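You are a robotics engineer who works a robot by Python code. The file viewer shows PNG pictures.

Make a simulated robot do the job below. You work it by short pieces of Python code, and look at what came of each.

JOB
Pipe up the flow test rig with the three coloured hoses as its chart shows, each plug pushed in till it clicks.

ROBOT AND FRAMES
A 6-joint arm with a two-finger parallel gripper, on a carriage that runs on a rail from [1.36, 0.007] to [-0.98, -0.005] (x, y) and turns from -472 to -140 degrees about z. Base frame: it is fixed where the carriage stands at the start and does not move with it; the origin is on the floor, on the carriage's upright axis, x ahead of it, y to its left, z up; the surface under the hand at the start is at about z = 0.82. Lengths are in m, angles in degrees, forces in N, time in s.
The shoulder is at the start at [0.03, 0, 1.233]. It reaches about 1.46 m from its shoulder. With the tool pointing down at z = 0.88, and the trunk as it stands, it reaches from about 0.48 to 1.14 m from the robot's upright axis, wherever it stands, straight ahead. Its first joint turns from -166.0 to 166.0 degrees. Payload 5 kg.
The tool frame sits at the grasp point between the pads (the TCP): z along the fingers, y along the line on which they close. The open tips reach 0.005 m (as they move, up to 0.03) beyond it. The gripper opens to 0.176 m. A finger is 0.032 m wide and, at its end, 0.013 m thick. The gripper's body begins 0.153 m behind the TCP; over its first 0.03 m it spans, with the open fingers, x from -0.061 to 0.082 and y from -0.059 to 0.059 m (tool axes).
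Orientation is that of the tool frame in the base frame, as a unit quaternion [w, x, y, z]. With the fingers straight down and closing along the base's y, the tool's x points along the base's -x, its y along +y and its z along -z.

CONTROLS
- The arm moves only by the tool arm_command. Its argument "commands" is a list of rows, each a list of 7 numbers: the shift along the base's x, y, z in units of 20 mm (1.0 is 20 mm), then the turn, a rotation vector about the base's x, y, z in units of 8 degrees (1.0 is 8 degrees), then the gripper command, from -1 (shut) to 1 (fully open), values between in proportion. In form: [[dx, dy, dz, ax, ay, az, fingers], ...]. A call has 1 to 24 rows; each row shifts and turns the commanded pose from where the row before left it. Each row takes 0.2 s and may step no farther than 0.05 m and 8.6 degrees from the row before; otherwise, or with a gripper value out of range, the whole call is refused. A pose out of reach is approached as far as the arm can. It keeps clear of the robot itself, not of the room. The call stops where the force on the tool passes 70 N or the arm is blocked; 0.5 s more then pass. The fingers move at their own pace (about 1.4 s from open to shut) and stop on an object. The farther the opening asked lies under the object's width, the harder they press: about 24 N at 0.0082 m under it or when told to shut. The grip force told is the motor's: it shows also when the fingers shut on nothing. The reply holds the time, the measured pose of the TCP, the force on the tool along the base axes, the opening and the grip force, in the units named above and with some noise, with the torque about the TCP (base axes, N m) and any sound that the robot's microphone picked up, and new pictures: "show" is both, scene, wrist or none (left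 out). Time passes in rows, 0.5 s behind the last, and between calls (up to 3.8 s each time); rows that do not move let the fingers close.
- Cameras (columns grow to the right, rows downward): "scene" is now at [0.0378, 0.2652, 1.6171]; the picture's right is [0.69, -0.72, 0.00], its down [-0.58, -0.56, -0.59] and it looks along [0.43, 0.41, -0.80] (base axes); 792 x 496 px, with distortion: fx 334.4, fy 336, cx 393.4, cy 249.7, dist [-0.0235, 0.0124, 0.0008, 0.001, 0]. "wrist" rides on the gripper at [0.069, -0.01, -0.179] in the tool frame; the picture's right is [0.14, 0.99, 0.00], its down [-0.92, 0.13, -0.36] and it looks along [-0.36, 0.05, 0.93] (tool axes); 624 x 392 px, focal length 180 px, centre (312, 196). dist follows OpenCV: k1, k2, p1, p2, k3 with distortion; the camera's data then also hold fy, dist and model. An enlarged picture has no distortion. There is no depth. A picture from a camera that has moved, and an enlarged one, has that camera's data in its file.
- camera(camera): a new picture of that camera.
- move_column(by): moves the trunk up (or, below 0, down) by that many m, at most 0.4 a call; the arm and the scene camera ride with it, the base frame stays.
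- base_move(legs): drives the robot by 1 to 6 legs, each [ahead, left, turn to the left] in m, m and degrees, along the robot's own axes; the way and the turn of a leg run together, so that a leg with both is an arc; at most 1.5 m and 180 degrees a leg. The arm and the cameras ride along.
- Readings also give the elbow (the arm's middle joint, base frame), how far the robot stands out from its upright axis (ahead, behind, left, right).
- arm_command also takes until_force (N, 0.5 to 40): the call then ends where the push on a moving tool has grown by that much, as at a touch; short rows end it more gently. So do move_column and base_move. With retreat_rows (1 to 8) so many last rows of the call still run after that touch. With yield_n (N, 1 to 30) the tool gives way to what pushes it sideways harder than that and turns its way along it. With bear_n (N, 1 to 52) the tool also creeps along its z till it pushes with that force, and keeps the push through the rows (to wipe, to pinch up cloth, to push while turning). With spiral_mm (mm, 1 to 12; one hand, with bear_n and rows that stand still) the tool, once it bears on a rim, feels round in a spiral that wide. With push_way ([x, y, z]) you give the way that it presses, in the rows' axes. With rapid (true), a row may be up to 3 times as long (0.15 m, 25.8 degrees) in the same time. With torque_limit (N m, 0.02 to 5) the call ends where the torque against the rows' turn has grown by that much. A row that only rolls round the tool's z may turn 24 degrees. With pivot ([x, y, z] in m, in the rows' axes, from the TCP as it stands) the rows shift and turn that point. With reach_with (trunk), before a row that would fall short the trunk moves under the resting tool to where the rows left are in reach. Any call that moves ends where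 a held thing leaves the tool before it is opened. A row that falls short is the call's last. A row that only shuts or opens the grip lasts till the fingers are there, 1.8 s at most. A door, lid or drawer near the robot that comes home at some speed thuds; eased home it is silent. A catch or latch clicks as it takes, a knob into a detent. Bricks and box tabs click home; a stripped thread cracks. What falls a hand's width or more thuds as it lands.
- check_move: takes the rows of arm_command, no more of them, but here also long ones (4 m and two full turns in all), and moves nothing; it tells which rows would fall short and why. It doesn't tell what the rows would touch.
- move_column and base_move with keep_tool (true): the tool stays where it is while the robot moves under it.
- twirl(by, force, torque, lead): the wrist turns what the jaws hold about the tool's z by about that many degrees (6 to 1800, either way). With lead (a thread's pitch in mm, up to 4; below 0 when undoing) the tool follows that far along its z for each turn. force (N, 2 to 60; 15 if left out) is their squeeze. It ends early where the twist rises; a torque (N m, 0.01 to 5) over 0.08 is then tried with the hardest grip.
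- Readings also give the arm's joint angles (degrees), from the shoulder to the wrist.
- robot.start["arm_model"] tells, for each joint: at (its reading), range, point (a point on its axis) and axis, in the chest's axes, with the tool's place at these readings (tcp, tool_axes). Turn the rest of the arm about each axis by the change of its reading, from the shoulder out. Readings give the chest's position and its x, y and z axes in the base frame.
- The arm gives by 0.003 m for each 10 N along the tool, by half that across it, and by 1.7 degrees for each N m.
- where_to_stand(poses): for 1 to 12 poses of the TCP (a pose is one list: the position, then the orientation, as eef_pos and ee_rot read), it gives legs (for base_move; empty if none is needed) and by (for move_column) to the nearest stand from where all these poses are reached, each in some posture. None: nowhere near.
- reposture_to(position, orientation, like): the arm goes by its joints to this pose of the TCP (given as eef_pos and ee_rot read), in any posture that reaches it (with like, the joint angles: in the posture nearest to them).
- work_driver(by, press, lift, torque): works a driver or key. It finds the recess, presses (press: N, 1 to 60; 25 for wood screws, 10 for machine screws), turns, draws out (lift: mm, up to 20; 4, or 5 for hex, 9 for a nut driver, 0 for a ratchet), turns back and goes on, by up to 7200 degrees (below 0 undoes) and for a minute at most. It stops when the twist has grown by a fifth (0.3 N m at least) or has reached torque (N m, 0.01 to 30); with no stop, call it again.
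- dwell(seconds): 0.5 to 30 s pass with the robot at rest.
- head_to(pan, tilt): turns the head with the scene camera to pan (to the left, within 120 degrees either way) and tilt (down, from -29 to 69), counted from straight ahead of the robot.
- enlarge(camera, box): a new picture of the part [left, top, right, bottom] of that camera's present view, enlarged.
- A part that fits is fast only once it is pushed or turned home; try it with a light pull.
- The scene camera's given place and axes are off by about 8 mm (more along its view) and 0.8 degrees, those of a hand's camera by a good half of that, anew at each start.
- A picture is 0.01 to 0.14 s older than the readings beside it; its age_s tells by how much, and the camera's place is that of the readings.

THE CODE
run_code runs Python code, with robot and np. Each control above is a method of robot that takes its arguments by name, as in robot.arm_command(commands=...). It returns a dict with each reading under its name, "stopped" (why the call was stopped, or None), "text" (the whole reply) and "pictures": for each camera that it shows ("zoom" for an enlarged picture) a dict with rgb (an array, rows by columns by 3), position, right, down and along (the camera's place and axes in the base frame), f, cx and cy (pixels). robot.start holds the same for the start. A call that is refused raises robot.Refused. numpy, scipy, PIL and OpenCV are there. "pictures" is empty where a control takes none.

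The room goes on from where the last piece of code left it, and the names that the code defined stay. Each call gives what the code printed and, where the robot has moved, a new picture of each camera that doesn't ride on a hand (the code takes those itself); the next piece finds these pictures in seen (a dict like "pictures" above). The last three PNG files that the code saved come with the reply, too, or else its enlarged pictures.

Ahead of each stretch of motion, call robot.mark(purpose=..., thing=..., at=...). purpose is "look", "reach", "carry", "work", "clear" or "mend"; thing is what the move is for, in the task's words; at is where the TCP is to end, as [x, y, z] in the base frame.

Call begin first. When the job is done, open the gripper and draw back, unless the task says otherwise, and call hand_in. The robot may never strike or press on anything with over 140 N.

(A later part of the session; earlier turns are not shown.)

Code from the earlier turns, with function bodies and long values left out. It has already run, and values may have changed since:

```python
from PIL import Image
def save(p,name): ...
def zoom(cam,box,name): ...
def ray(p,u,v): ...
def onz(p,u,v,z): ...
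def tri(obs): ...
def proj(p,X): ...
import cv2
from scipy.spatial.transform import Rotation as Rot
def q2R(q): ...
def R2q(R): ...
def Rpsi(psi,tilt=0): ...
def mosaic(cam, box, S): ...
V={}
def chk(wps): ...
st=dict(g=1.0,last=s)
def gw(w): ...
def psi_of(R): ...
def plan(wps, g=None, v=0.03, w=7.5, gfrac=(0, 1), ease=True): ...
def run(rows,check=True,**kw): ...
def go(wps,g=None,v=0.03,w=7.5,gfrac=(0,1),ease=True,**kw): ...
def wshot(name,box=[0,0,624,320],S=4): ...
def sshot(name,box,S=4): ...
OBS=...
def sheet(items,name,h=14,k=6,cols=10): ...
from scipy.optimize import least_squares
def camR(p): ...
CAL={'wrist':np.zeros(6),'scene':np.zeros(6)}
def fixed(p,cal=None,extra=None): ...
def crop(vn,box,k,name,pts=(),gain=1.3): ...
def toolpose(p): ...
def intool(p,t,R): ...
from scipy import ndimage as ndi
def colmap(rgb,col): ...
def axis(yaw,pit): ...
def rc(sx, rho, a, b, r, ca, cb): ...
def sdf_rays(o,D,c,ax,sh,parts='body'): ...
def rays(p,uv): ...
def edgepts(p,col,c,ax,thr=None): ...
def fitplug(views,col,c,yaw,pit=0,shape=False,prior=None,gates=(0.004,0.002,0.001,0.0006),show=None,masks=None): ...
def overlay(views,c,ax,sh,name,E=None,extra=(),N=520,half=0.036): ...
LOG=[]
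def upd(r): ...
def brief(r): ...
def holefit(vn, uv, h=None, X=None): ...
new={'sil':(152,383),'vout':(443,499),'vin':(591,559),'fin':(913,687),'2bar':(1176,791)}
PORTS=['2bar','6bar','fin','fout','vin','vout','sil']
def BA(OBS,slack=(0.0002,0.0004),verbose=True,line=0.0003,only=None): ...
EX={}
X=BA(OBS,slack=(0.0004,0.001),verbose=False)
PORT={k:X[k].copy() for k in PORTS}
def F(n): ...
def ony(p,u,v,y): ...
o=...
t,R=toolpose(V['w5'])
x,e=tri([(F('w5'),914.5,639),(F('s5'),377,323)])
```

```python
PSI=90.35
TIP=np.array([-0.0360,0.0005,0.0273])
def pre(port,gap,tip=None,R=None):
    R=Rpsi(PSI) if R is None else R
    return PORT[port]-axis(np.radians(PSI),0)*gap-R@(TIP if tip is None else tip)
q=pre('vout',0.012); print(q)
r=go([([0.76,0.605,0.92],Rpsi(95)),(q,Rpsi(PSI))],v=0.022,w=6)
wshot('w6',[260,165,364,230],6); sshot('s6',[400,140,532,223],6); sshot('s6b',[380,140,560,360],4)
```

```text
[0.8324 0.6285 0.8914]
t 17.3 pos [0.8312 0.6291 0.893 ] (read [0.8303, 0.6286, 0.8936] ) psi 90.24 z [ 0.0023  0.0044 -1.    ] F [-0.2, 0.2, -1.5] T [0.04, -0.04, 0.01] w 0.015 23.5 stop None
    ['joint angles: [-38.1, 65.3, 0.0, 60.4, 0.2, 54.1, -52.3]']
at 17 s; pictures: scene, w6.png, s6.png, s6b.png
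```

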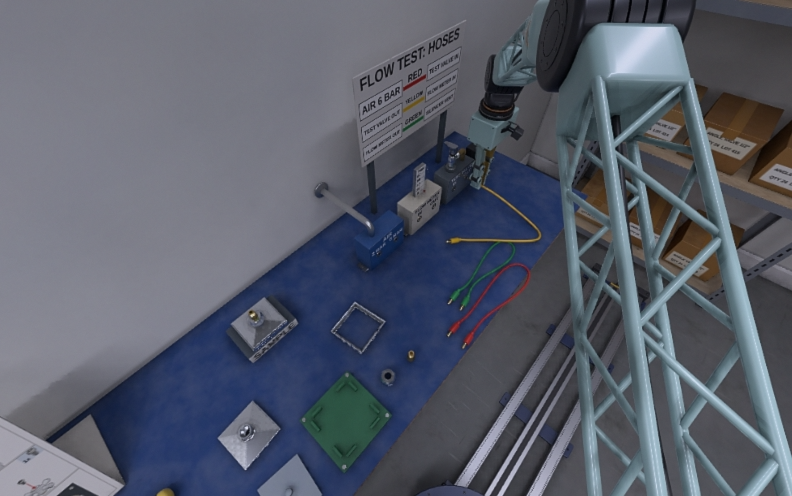

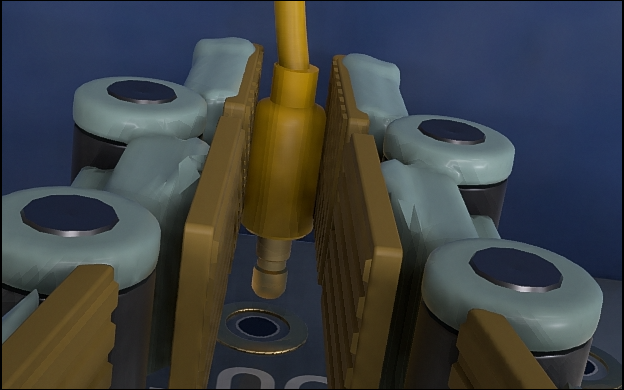

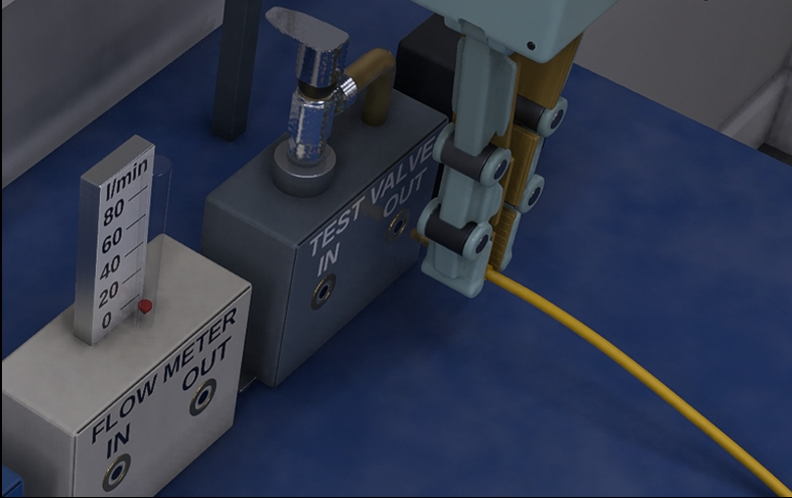

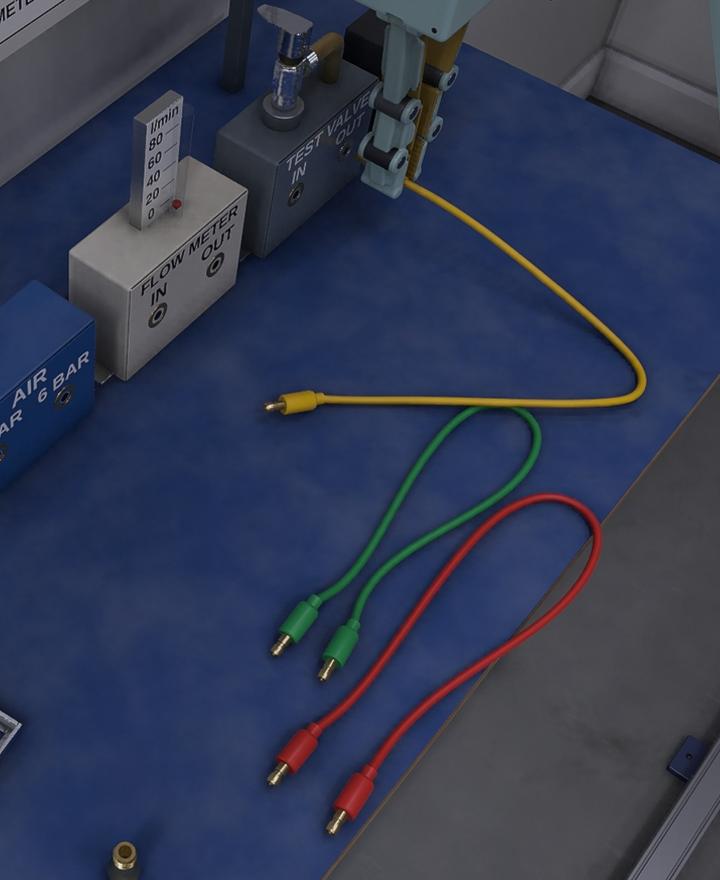

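```python
def holefit2(vn,uv,h=22): return np.array(holefit(vn,uv,h))
hw=holefit2('w6',(256,326),30); hs=holefit2('s6',(398,225),12); print(hw,hs,proj(F('w6'),PORT['vout']),proj(F('s6'),PORT['vout']))
t,R=toolpose(V['w6'])
tipc=t+R@(TIP+[0.003,0,0])
a=crop('w6',[206,220,326,370],6,None,[hw,proj(F('w6'),tipc)],gain=1.8); b=crop('s6',[375,195,435,270],12,None,[hs,proj(F('s6'),tipc)],gain=2.5)
Image.fromarray(np.hstack([a,b])).save('a.png')
print(tri([(F('w6'),*hw),(F('s6'),*hs)]))
```

```text
[257.3717 326.255 ] [397.8433 225.946 ] [257.1739 333.7659] [397.8386 224.91  ]
(array([0.8317, 0.6759, 0.863 ]), [np.float64(0.000580715333705612), np.float64(0.0005807153337055534)])
at 17 s; pictures: a.png
```

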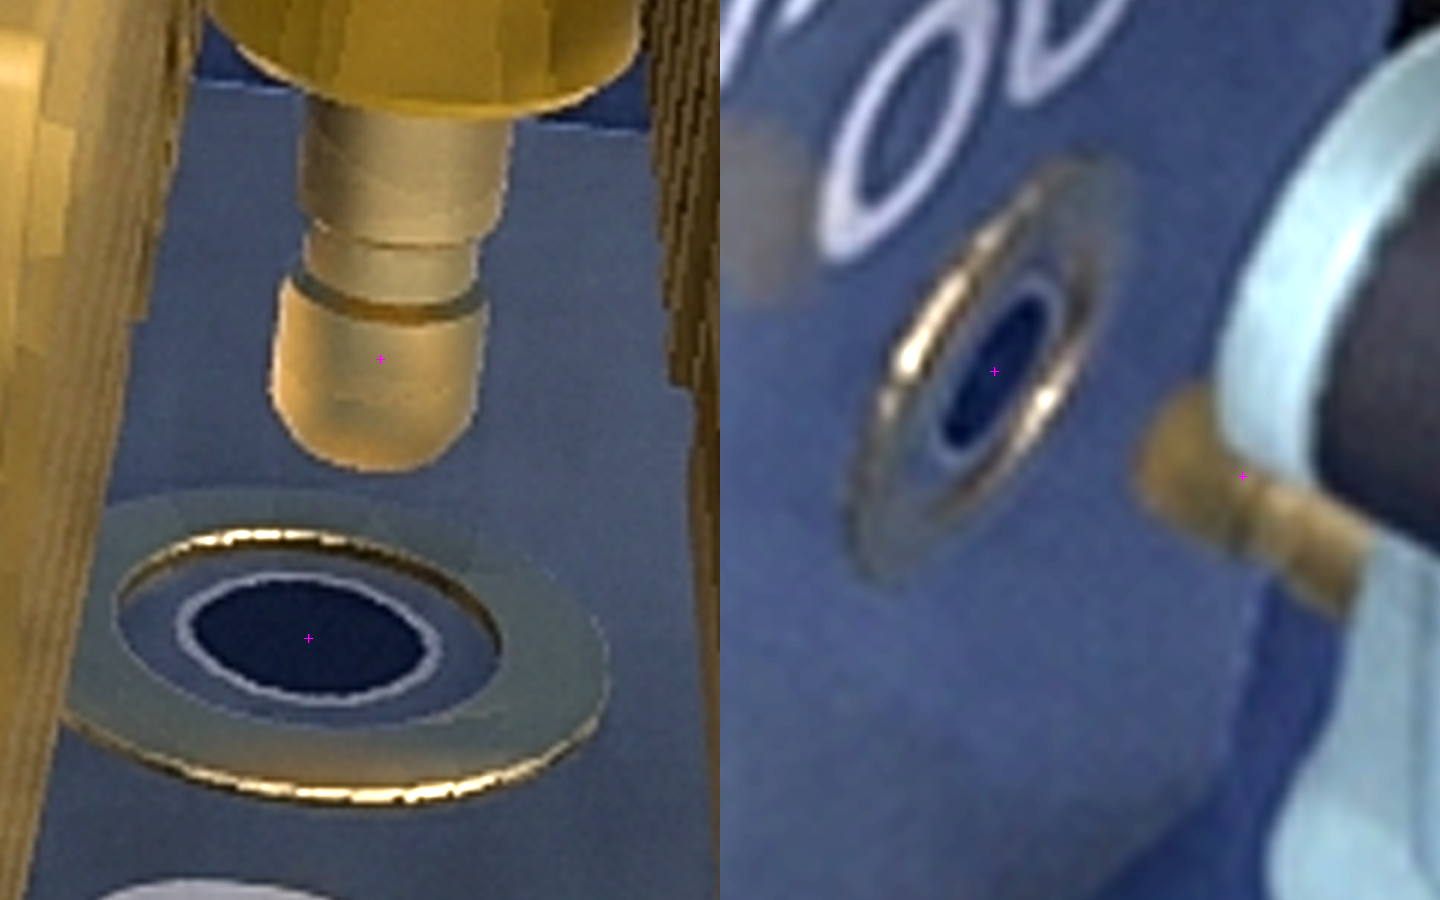

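```python
def rel(port,obs):
    # obs: (view, hole uv, tip uv) -> tip minus socket, in socket axes (side, along, up)
    o=[]
    for vn,h,tp in obs:
        p=F(vn); d=proj(p,PORT[port])-np.array(h); o.append((p,*(np.array(tp)+d)))
    x,e=tri(o); Rz=Rot.from_euler('z',PSI-90,degrees=True).as_matrix()
    return Rz.T@(x-PORT[port]),e
print(rel('vout',[('w6',hw,(268.5,282.5)),('s6',hs,(415.4,232.9))]))
print('expected',tipc-PORT['vout'])
x,e=tri([(F('w6'),268.5,282.5),(F('s6'),415.4,232.9)]); print(R.T@(x-t),e)
```

```text
(array([-0.001 , -0.012 ,  0.0025]), [np.float64(9.915105079840067e-05), np.float64(9.915105079828055e-05)])
expected [-0.0009 -0.0142  0.0018]
[-0.0345  0.0004  0.0276] [np.float64(0.0006729290798200683), np.float64(0.0006729290798197782)]
at 17 s; pictures: none, as the robot has not moved
```

```python
def nudge(d,n=2,rot=(0,0,0),**kw):
    Rz=Rot.from_euler('z',PSI-90,degrees=True).as_matrix(); d=Rz@np.array(d)*1e-3
    return run([[float(x) for x in list(d/n/0.02)+list(np.array(rot)/n/8)]+[st['g']]]*n,check=False,**kw)
def look(tag,port):
    wshot('w'+tag,[260,165,364,230],6)
    u=proj(fixed(dict(robot.camera(camera='scene')['pictures']['scene'],cam='scene')),PORT[port])
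    l,t=int(u[0])-55,int(u[1])-45; sshot('s'+tag,[l,t,l+132,t+83],6)
    wv,sv='w'+tag,'s'+tag; us=proj(F(sv),PORT[port])
    ox,oy=int(us[0])-23,int(us[1])-30
    a=crop(wv,[206,220,326,370],6,None,gain=1.8); b=crop(sv,[ox,oy,ox+60,oy+75],12,None,gain=2.5)
    Image.fromarray(np.hstack([a,b])).save('a.png')
    st['crop']=(wv,sv,ox,oy,port)
    print('crop',st['crop'])
def relc(hw,tw,hs,ts):
    wv,sv,ox,oy,port=st['crop']
    cw=lambda q:(206+q[0]/6,220+q[1]/6); cs=lambda q:(ox+(q[0]-720)/12,oy+q[1]/12)
    d,e=rel(port,[(wv,cw(hw),cw(tw)),(sv,cs(hs),cs(ts))]); print('dome centre - socket, mm',d*1e3,np.round(np.array(e)*1e3,2)); return d*1e3
robot.mark(purpose='work',thing='push yellow plug into TEST VALVE OUT',at=[0.8322,0.654,0.8907])
r=nudge([1.0,5.5,-2.3],n=3)
look('7','vout')
```

```text
t 18.4 pos [0.8351 0.6361 0.8893] (read [0.8353, 0.634, 0.89] ) psi 90.19 z [ 0.0017  0.0034 -1.    ] F [0.5, 0.2, -0.4] T [-0.02, -0.03, -0.03] w 0.015 23.9 stop None
    ['joint angles: [-38.3, 66.0, 0.0, 58.9, 0.1, 54.9, -52.1]']
crop ('w7', 's7', 308, 242, 'vout')
at 18 s; pictures: scene, w7.png, s7.png, a.png
```

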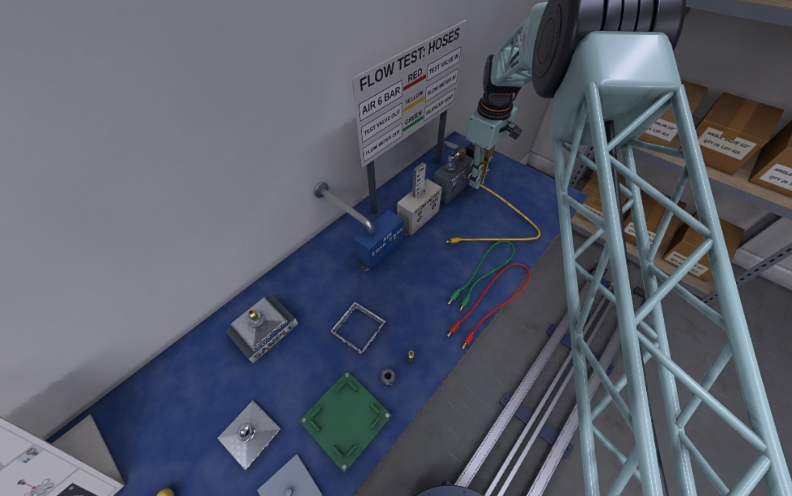

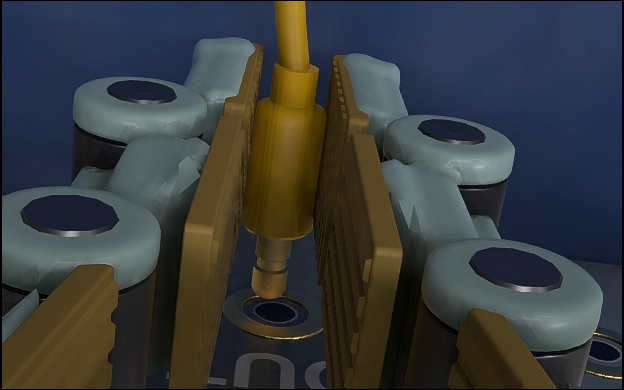

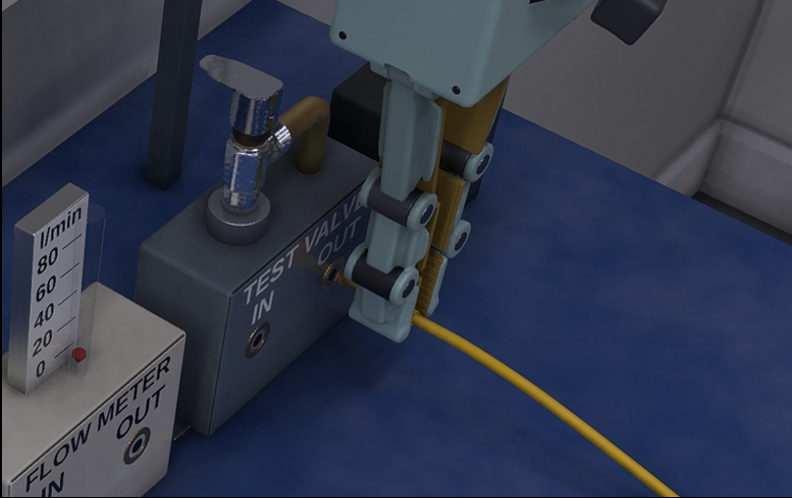

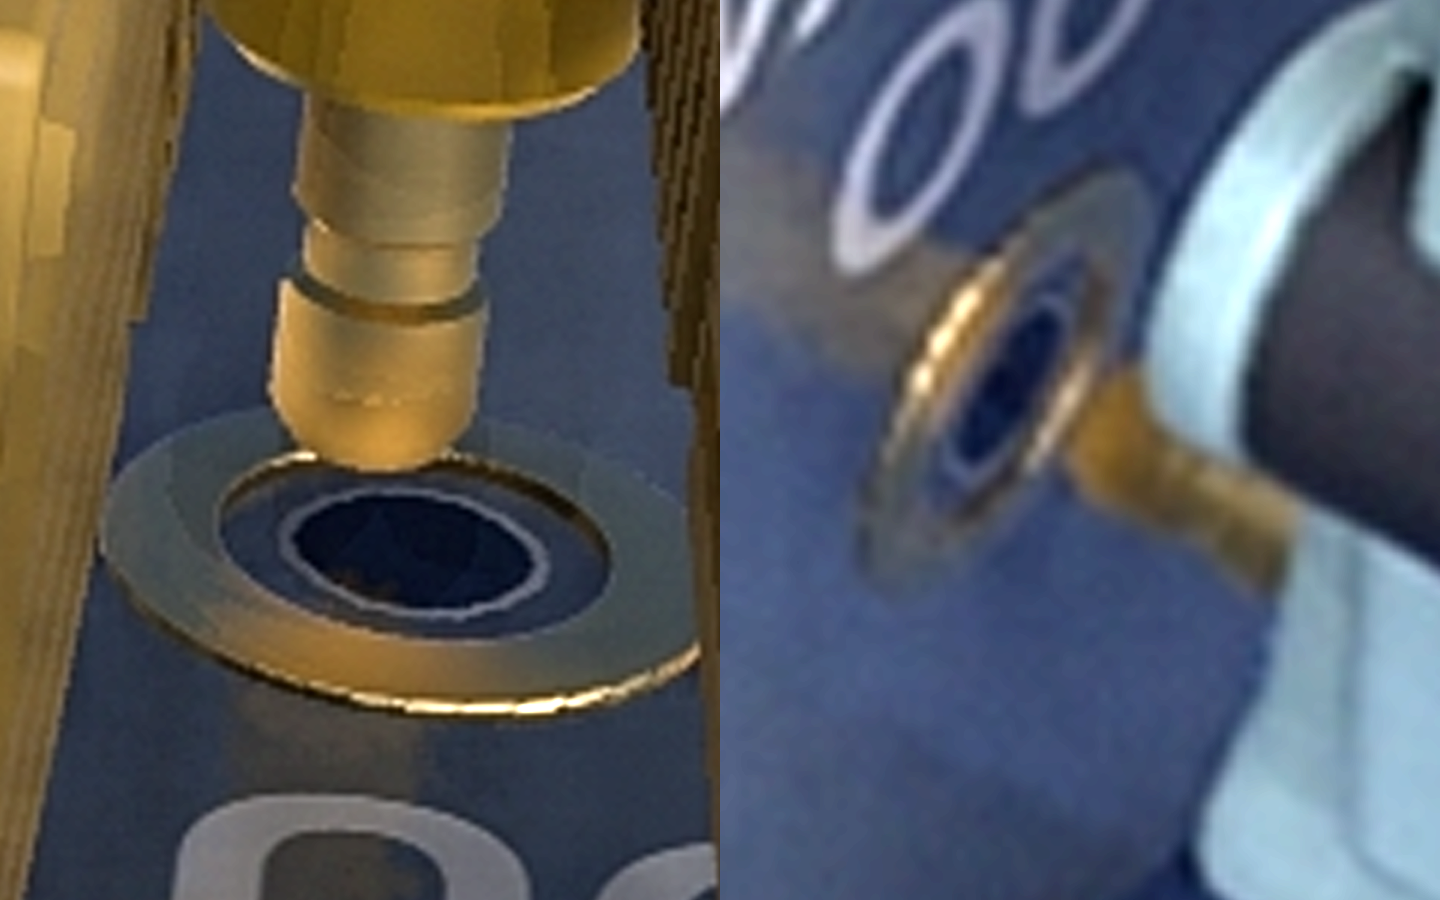

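```python
d=relc((415,553),(375,375),(1007,385),(1131,441))
print(proj(F('w7'),PORT['vout']),(206+415/6,220+553/6))
for i in range(3):
    p=robot.camera(camera='wrist')['pictures']['wrist']; print(p['position'],p['along'],p['age_s'])
print(V['w7']['position'],V['w7']['age_s'])
```

```text
dome centre - socket, mm [ 2.2069 -5.8187 -1.5746] [0.12 0.12]
[278.6235 316.4904] (275.1666666666667, 312.1666666666667)
[0.8438 0.5662 1.0678] [-0.0504  0.3617 -0.931 ] 0.036
[0.8438 0.5662 1.0678] [-0.0504  0.3617 -0.931 ] 0.036
[0.8438 0.5662 1.0678] [-0.0504  0.3617 -0.931 ] 0.036
[0.8438 0.5662 1.0678] 0.036
at 18 s; pictures: none, as the robot has not moved
```

```python
r=nudge([-1.7,1.5,1.5],n=2)
look('8','vout')
```

```text
t 19.1 pos [0.833  0.6373 0.8928] (read [0.832, 0.636, 0.8928] ) psi 90.20 z [ 0.005  0.005 -1.   ] F [0.7, -0.4, 0.1] T [-0.01, -0.04, -0.04] w 0.015 23.9 stop None
    ['joint angles: [-38.4, 65.8, 0.0, 59.1, 0.1, 54.8, -51.9]']
crop ('w8', 's8', 308, 242, 'vout')
at 19 s; pictures: scene, w8.png, s8.png, a.png
```

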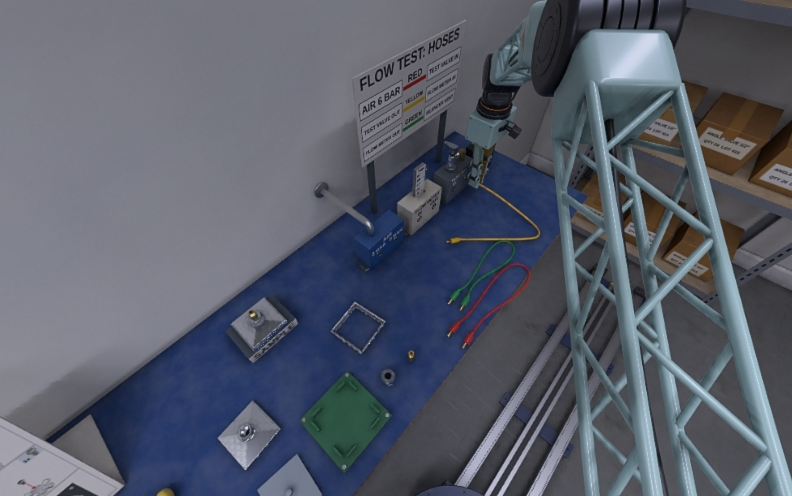

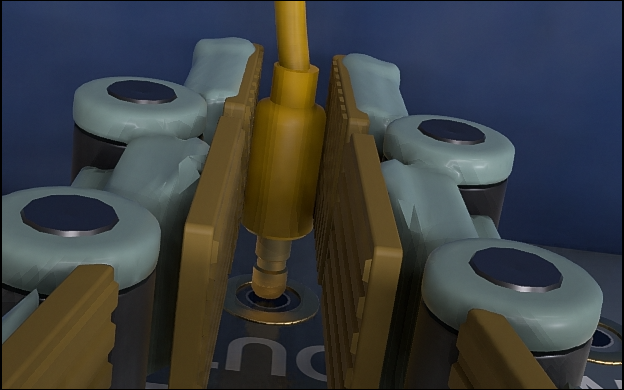

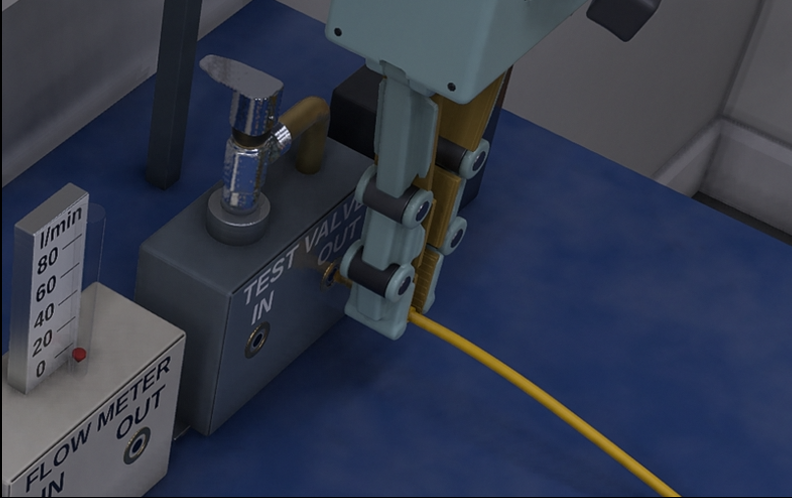

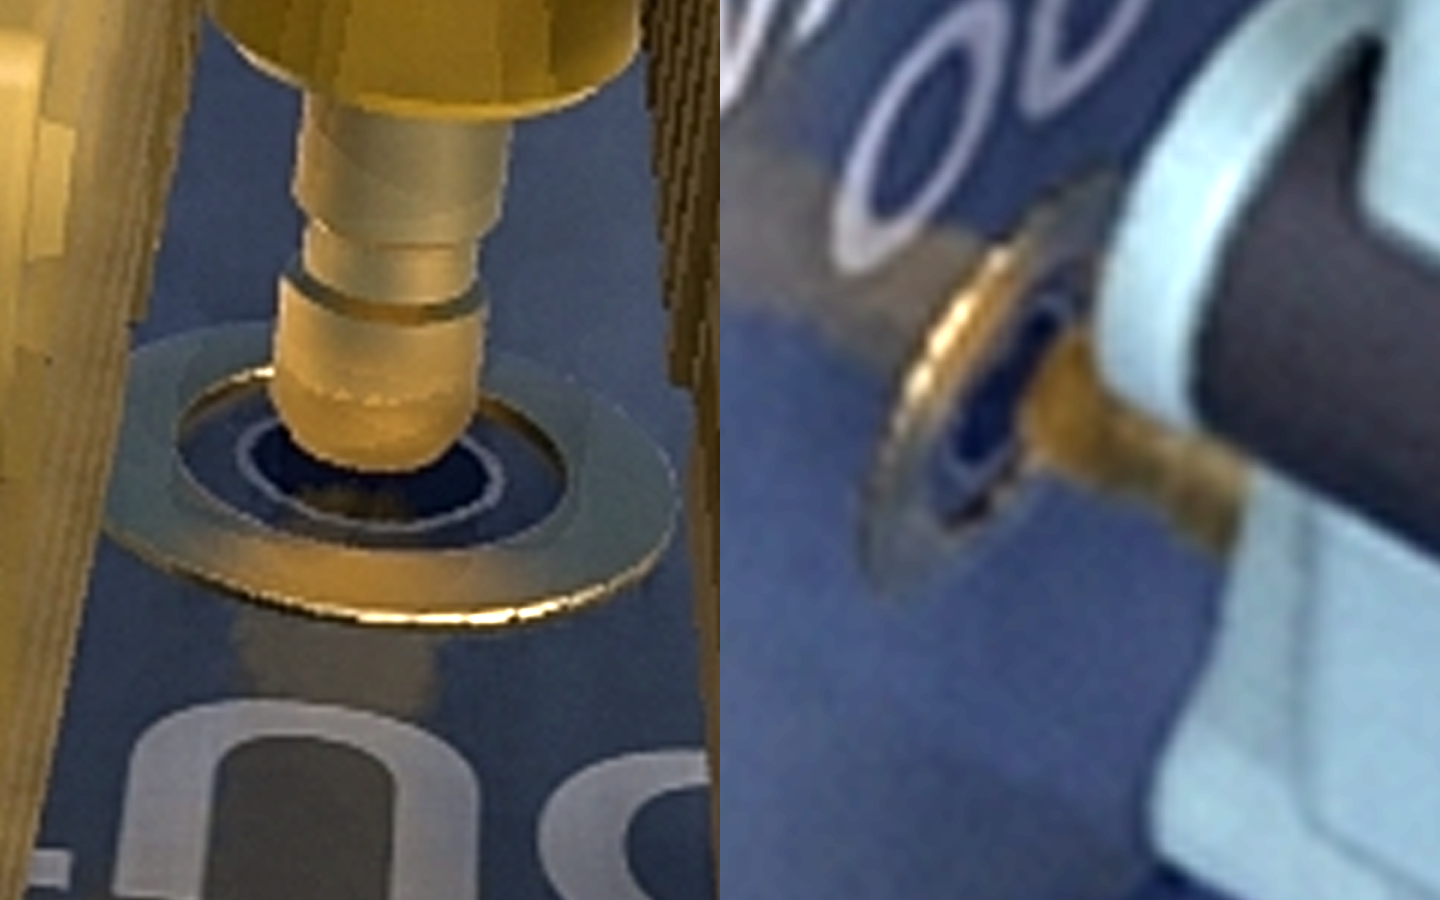

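```python
d=relc((371,468),(375,375),(1007,385),(1082,400))
g=st['g']
rows=[[-0.01,0.1,-0.025,0,0,0,g]]+[[0,0.1,0,0,0,0,g]]*9
r=run(rows,check=False,until_force=12)
print(r['text'])
look('9','vout')
```

```text
dome centre - socket, mm [ 0.3399 -3.9504  0.9616] [0.21 0.21]
t 21.8 pos [0.8329 0.6499 0.891 ] (read [0.8316, 0.6502, 0.8908] ) psi 90.57 z [-0.0009 -0.0053 -1.    ] F [-2.1, -1.0, -1.3] T [-0.17, 0.14, 0.09] w 0.015 23.3 stop stopped in row 10: the force on the tool changed by as much as was asked; the commanded pose now lies on the row's line, as far along as the tool got
    ['joint angles: [-39.1, 67.1, 0.0, 56.2, -0.2, 57.1, -51.3]', "stopped in row 10: the force on the tool changed by as much as was asked; the commanded pose now lies on the row's line, as far along as the tool got"]
time: 21.8
eef_pos: [0.8316, 0.6502, 0.8908]
ee_rot: [0.002, 0.71, -0.704, 0.001]
force: [-2.1, -1.0, -1.3]
ft_torque: [-0.17, 0.14, 0.09]
width: 0.015
grasp_force: 23.3
joint angles: [-39.1, 67.1, 0.0, 56.2, -0.2, 57.1, -51.3]
elbow: [0.5104, 0.3887, 1.4458]
joints allow a turn about the tool's z of: [220.0, -120.0]
trunk travel left (down, up): [-0.2, 0.15]
robot x, y, heading: [-0.0004, 0.0012, -0.0]
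stands out: [1.591, 1.211, 0.721, 0.247]
chest position: [0.0, 0.0009, 1.2323]
chest axes: [[1.0, 0.0004, -0.0001], [-0.0004, 1.0, -0.0001], [0.0001, 0.0001, 1.0]]
head pan, tilt: [43.7, 53.5]
stopped in row 10: the force on the tool changed by as much as was asked; the commanded pose now lies on the row's line, as far along as the tool got
crop ('w9', 's9', 309, 242, 'vout')
at 22 s; pictures: scene, w9.png, s9.png, a.png
```

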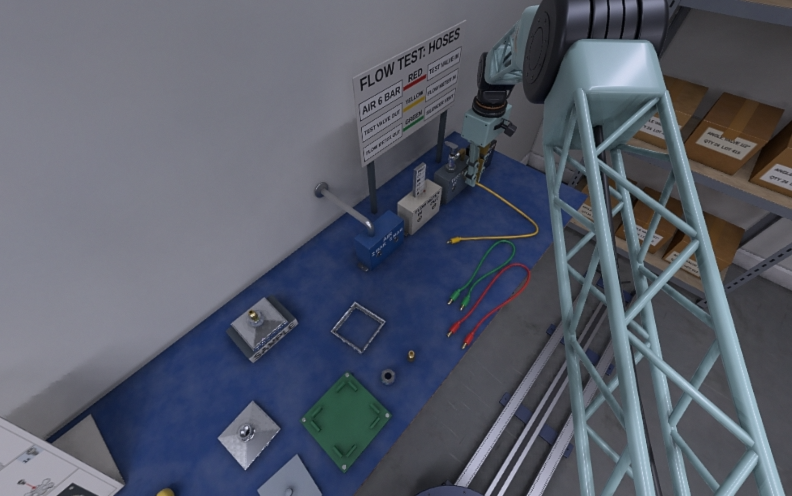

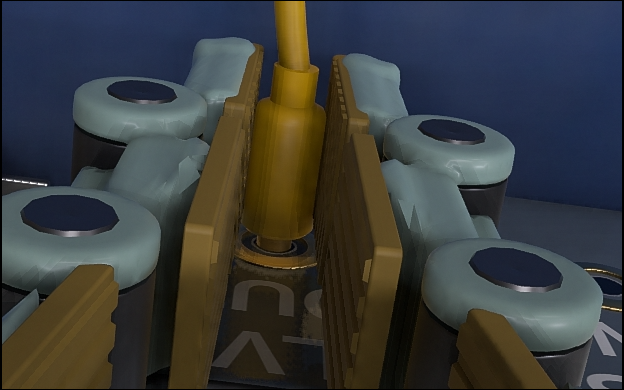

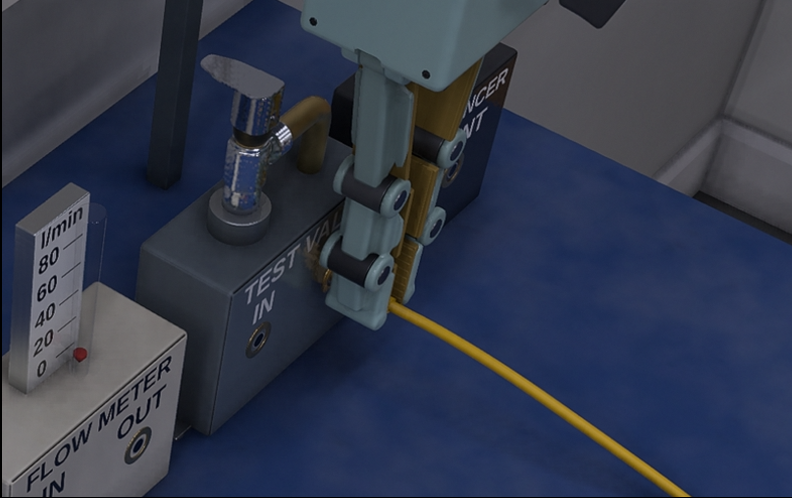

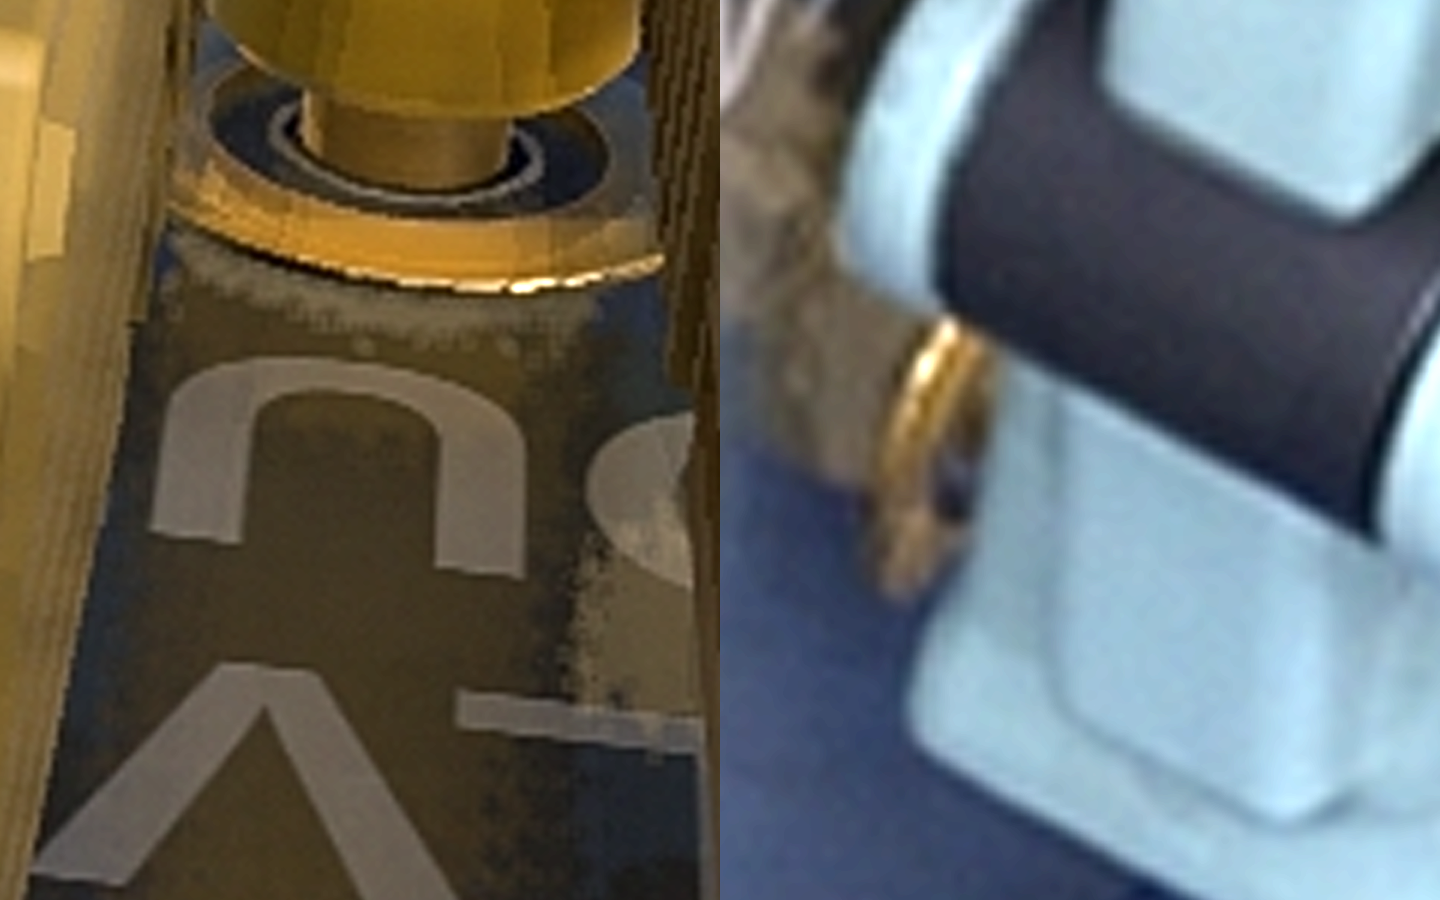

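```python
rows=[[0,0.1,0,0,0,0,g]]*7
r=run(rows,check=False,until_force=26)
look('10','vout')
```

```text
t 24.0 pos [0.8328 0.6551 0.8917] (read [0.8316, 0.655, 0.8921] ) psi 90.46 z [-0.0023 -0.0162 -0.9999] F [-1.3, -5.9, 1.7] T [-0.09, 0.05, 0.01] w 0.015 23.6 stop stopped in row 7: the force on the tool changed by as much as was asked; the commanded pose now lies on the row's line, as far along as the tool got
    ['joint angles: [-39.4, 67.7, 0.0, 54.6, -0.7, 58.5, -50.7]', 'heard: snap', "stopped in row 7: the force on the tool changed by as much as was asked; the commanded pose now lies on the row's line, as far along as the tool got"]
crop ('w10', 's10', 310, 243, 'vout')
at 24 s; pictures: scene, w10.png, s10.png, a.png
```

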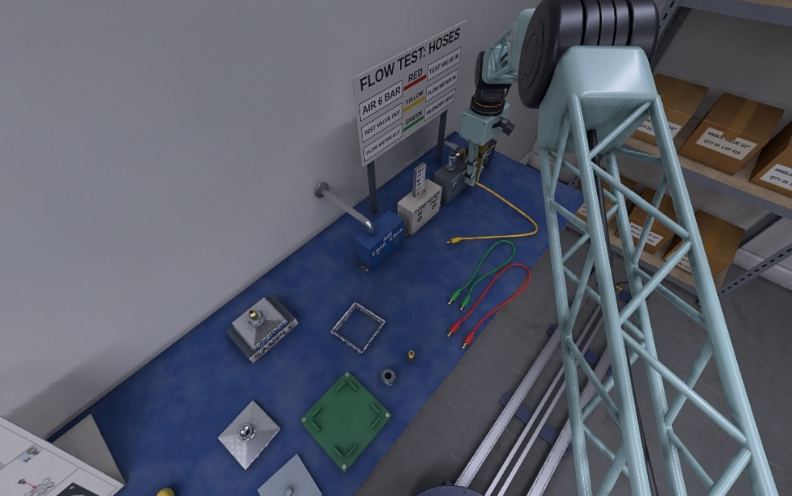

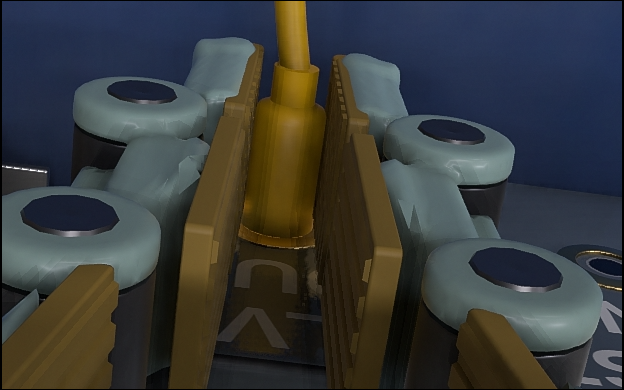

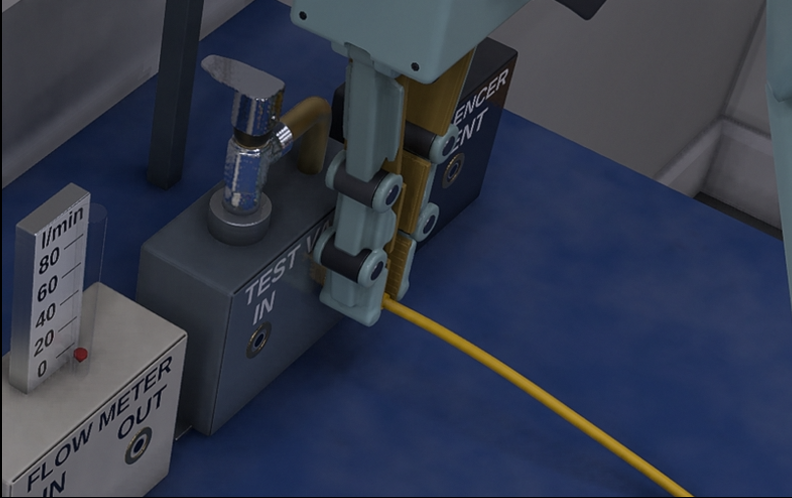

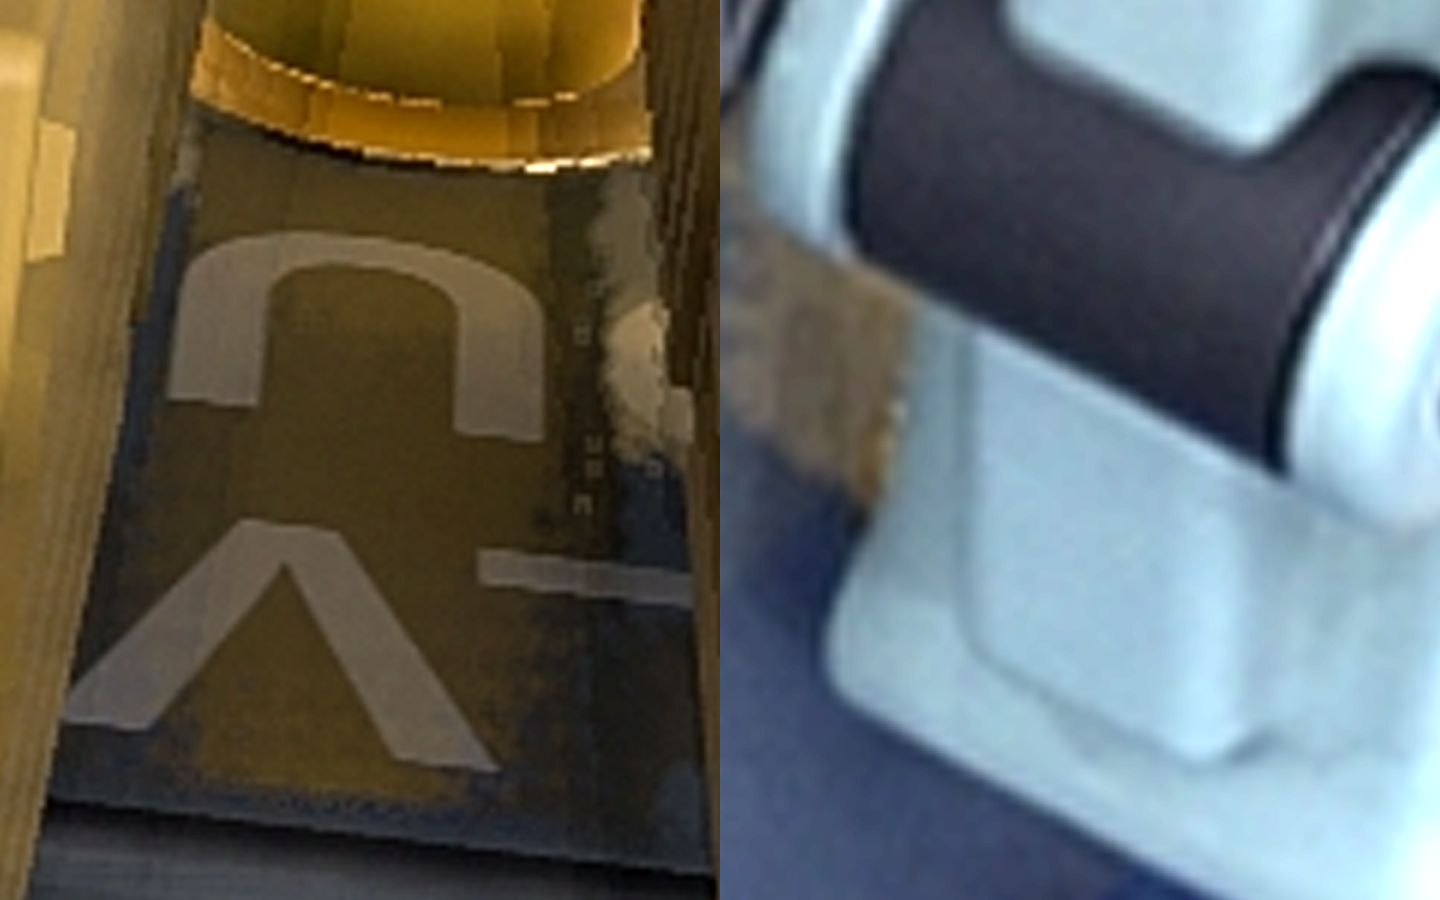

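```python
robot.mark(purpose='work',thing='light pull on yellow plug in TEST VALVE OUT',at=[0.8328,0.6535,0.8917])
rows=[[0,-0.05,0,0,0,0,g]]*4+[[0,0,0,0,0,0,g]]*2
r=run(rows,check=False,until_force=11)
look('11','vout')
```

```text
t 25.4 pos [0.8323 0.6539 0.8921] (read [0.8314, 0.6545, 0.8916] ) psi 90.49 z [ 0.0026  0.0033 -1.    ] F [0.1, 5.0, -2.9] T [-0.03, -0.01, 0.0] w 0.015 24.0 stop None
    ['mean force: [0.31, 4.07, -2.74]', 'joint angles: [-39.2, 67.0, 0.0, 56.4, 0.0, 56.4, -51.2]']
crop ('w11', 's11', 309, 242, 'vout')
at 25 s; pictures: scene, w11.png, s11.png, a.png
```

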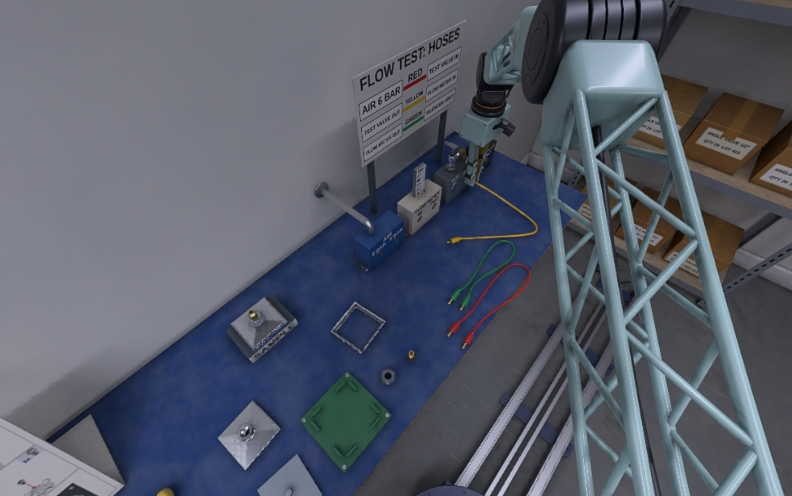

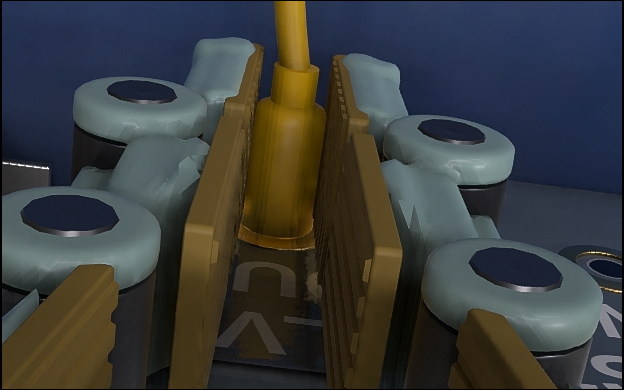

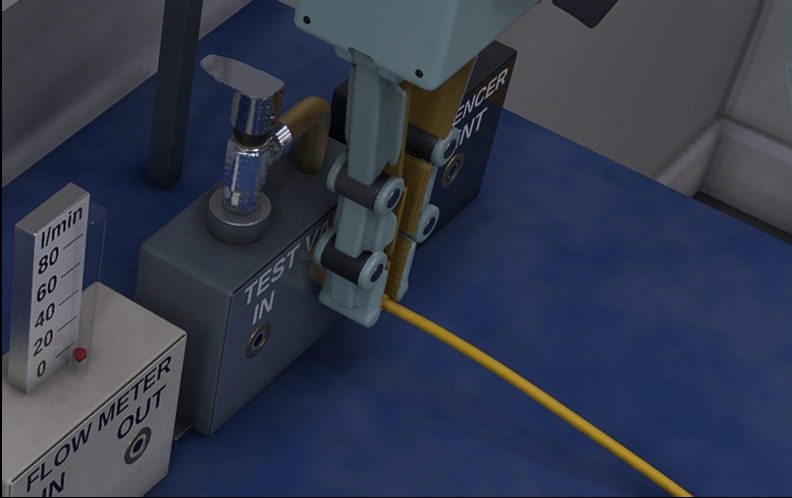

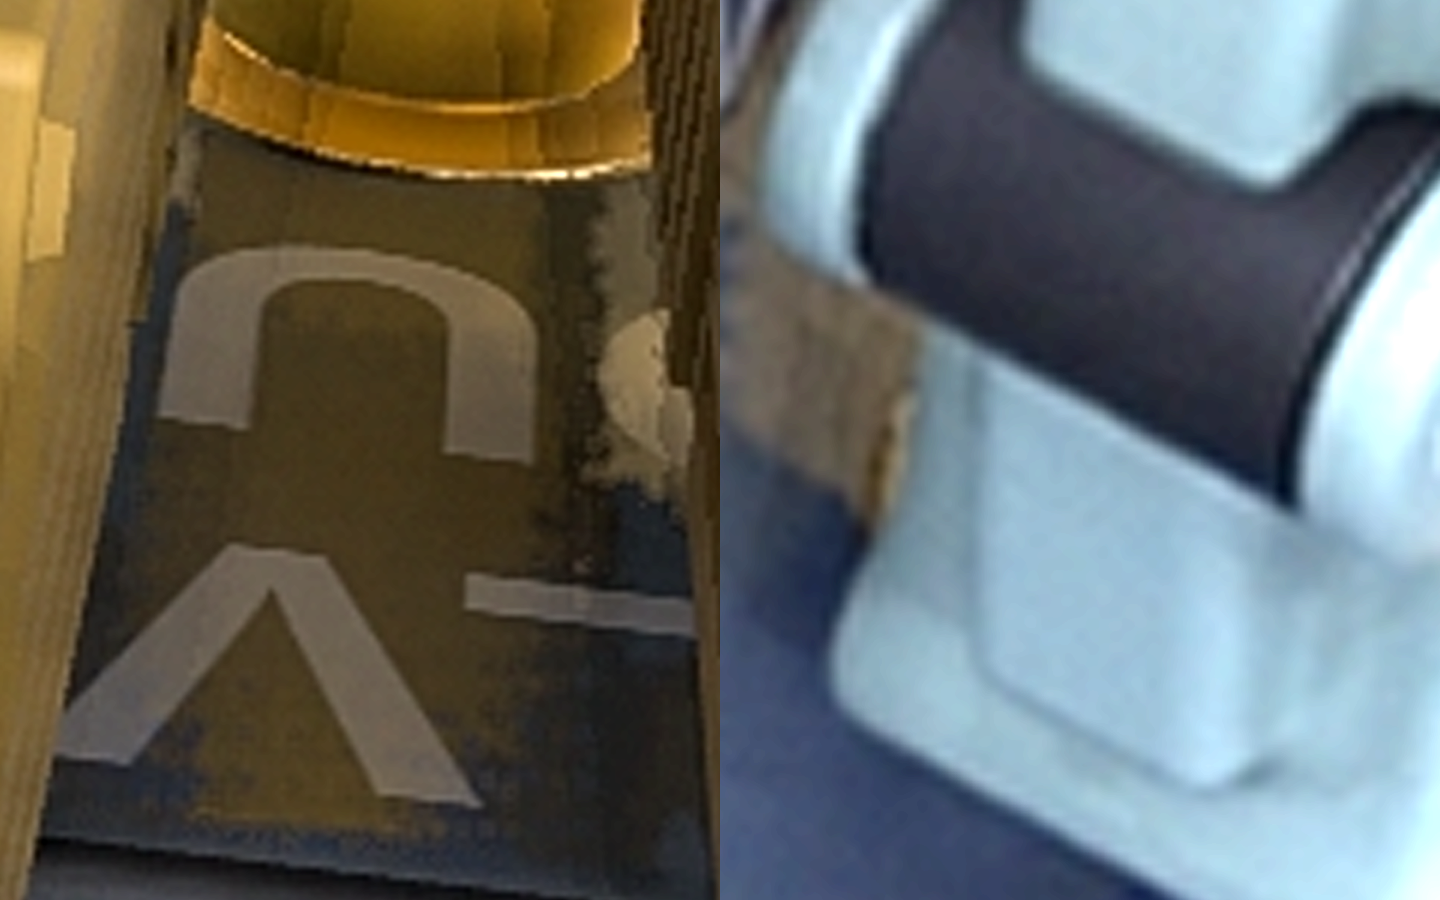

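```python
sshot('s12',[415,200,547,283],6); wshot('w12',[312,0,624,260],3)
a=onz(F('s12'),215,250,0.8215); print(a)
```

```text
[0.6082 0.5667 0.8215]
at 25 s; pictures: s12.png, w12.png
```

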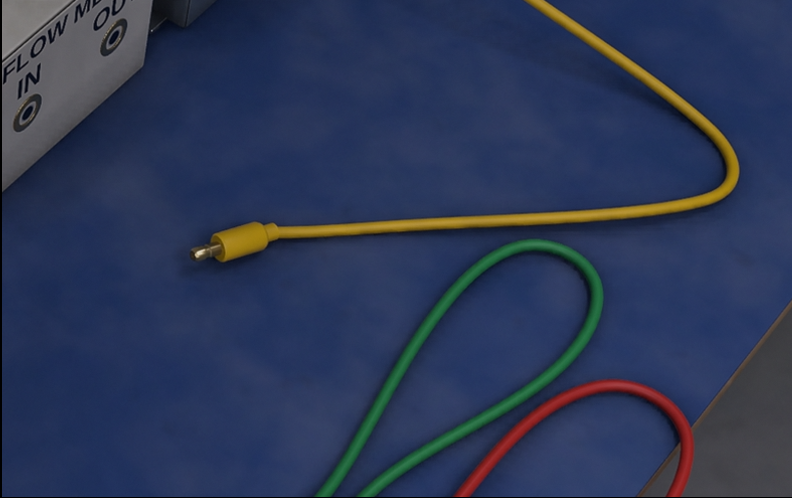

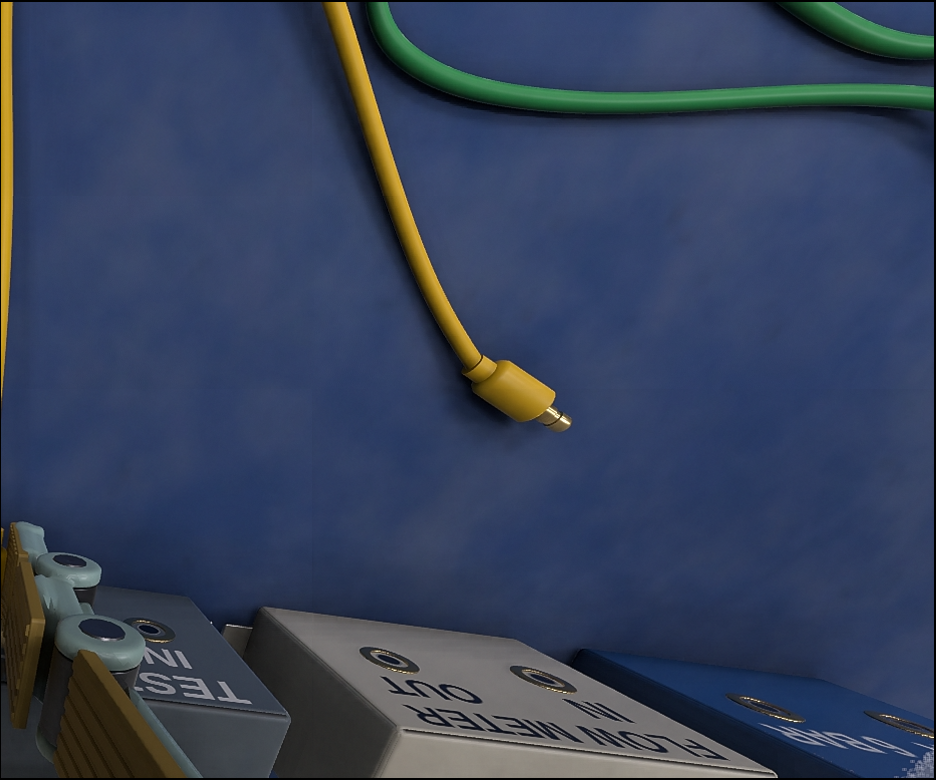

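```python
for k,uv in (('fout',(389,660)),('fin',(544,679)),('6bar',(765,708)),('vin',(150,631))):
    print(k,proj(F('w12'),PORT[k])-np.array(uv))
o=fitplug([F('s12'),F('w12')],'y',[0.609,0.566,0.8215],153,show='c.png')
```

```text
fout [-5.1542  1.9858]
fin [-7.2819  2.4001]
6bar [-10.5487   0.9981]
vin [-2.4399  1.182 ]
c [0.6062 0.5643 0.8273] yaw 158.2 pit 8.6 n [185, 100] rms mm 0.121 bias [0.0088 0.1191]
at 25 s; pictures: c.png
```

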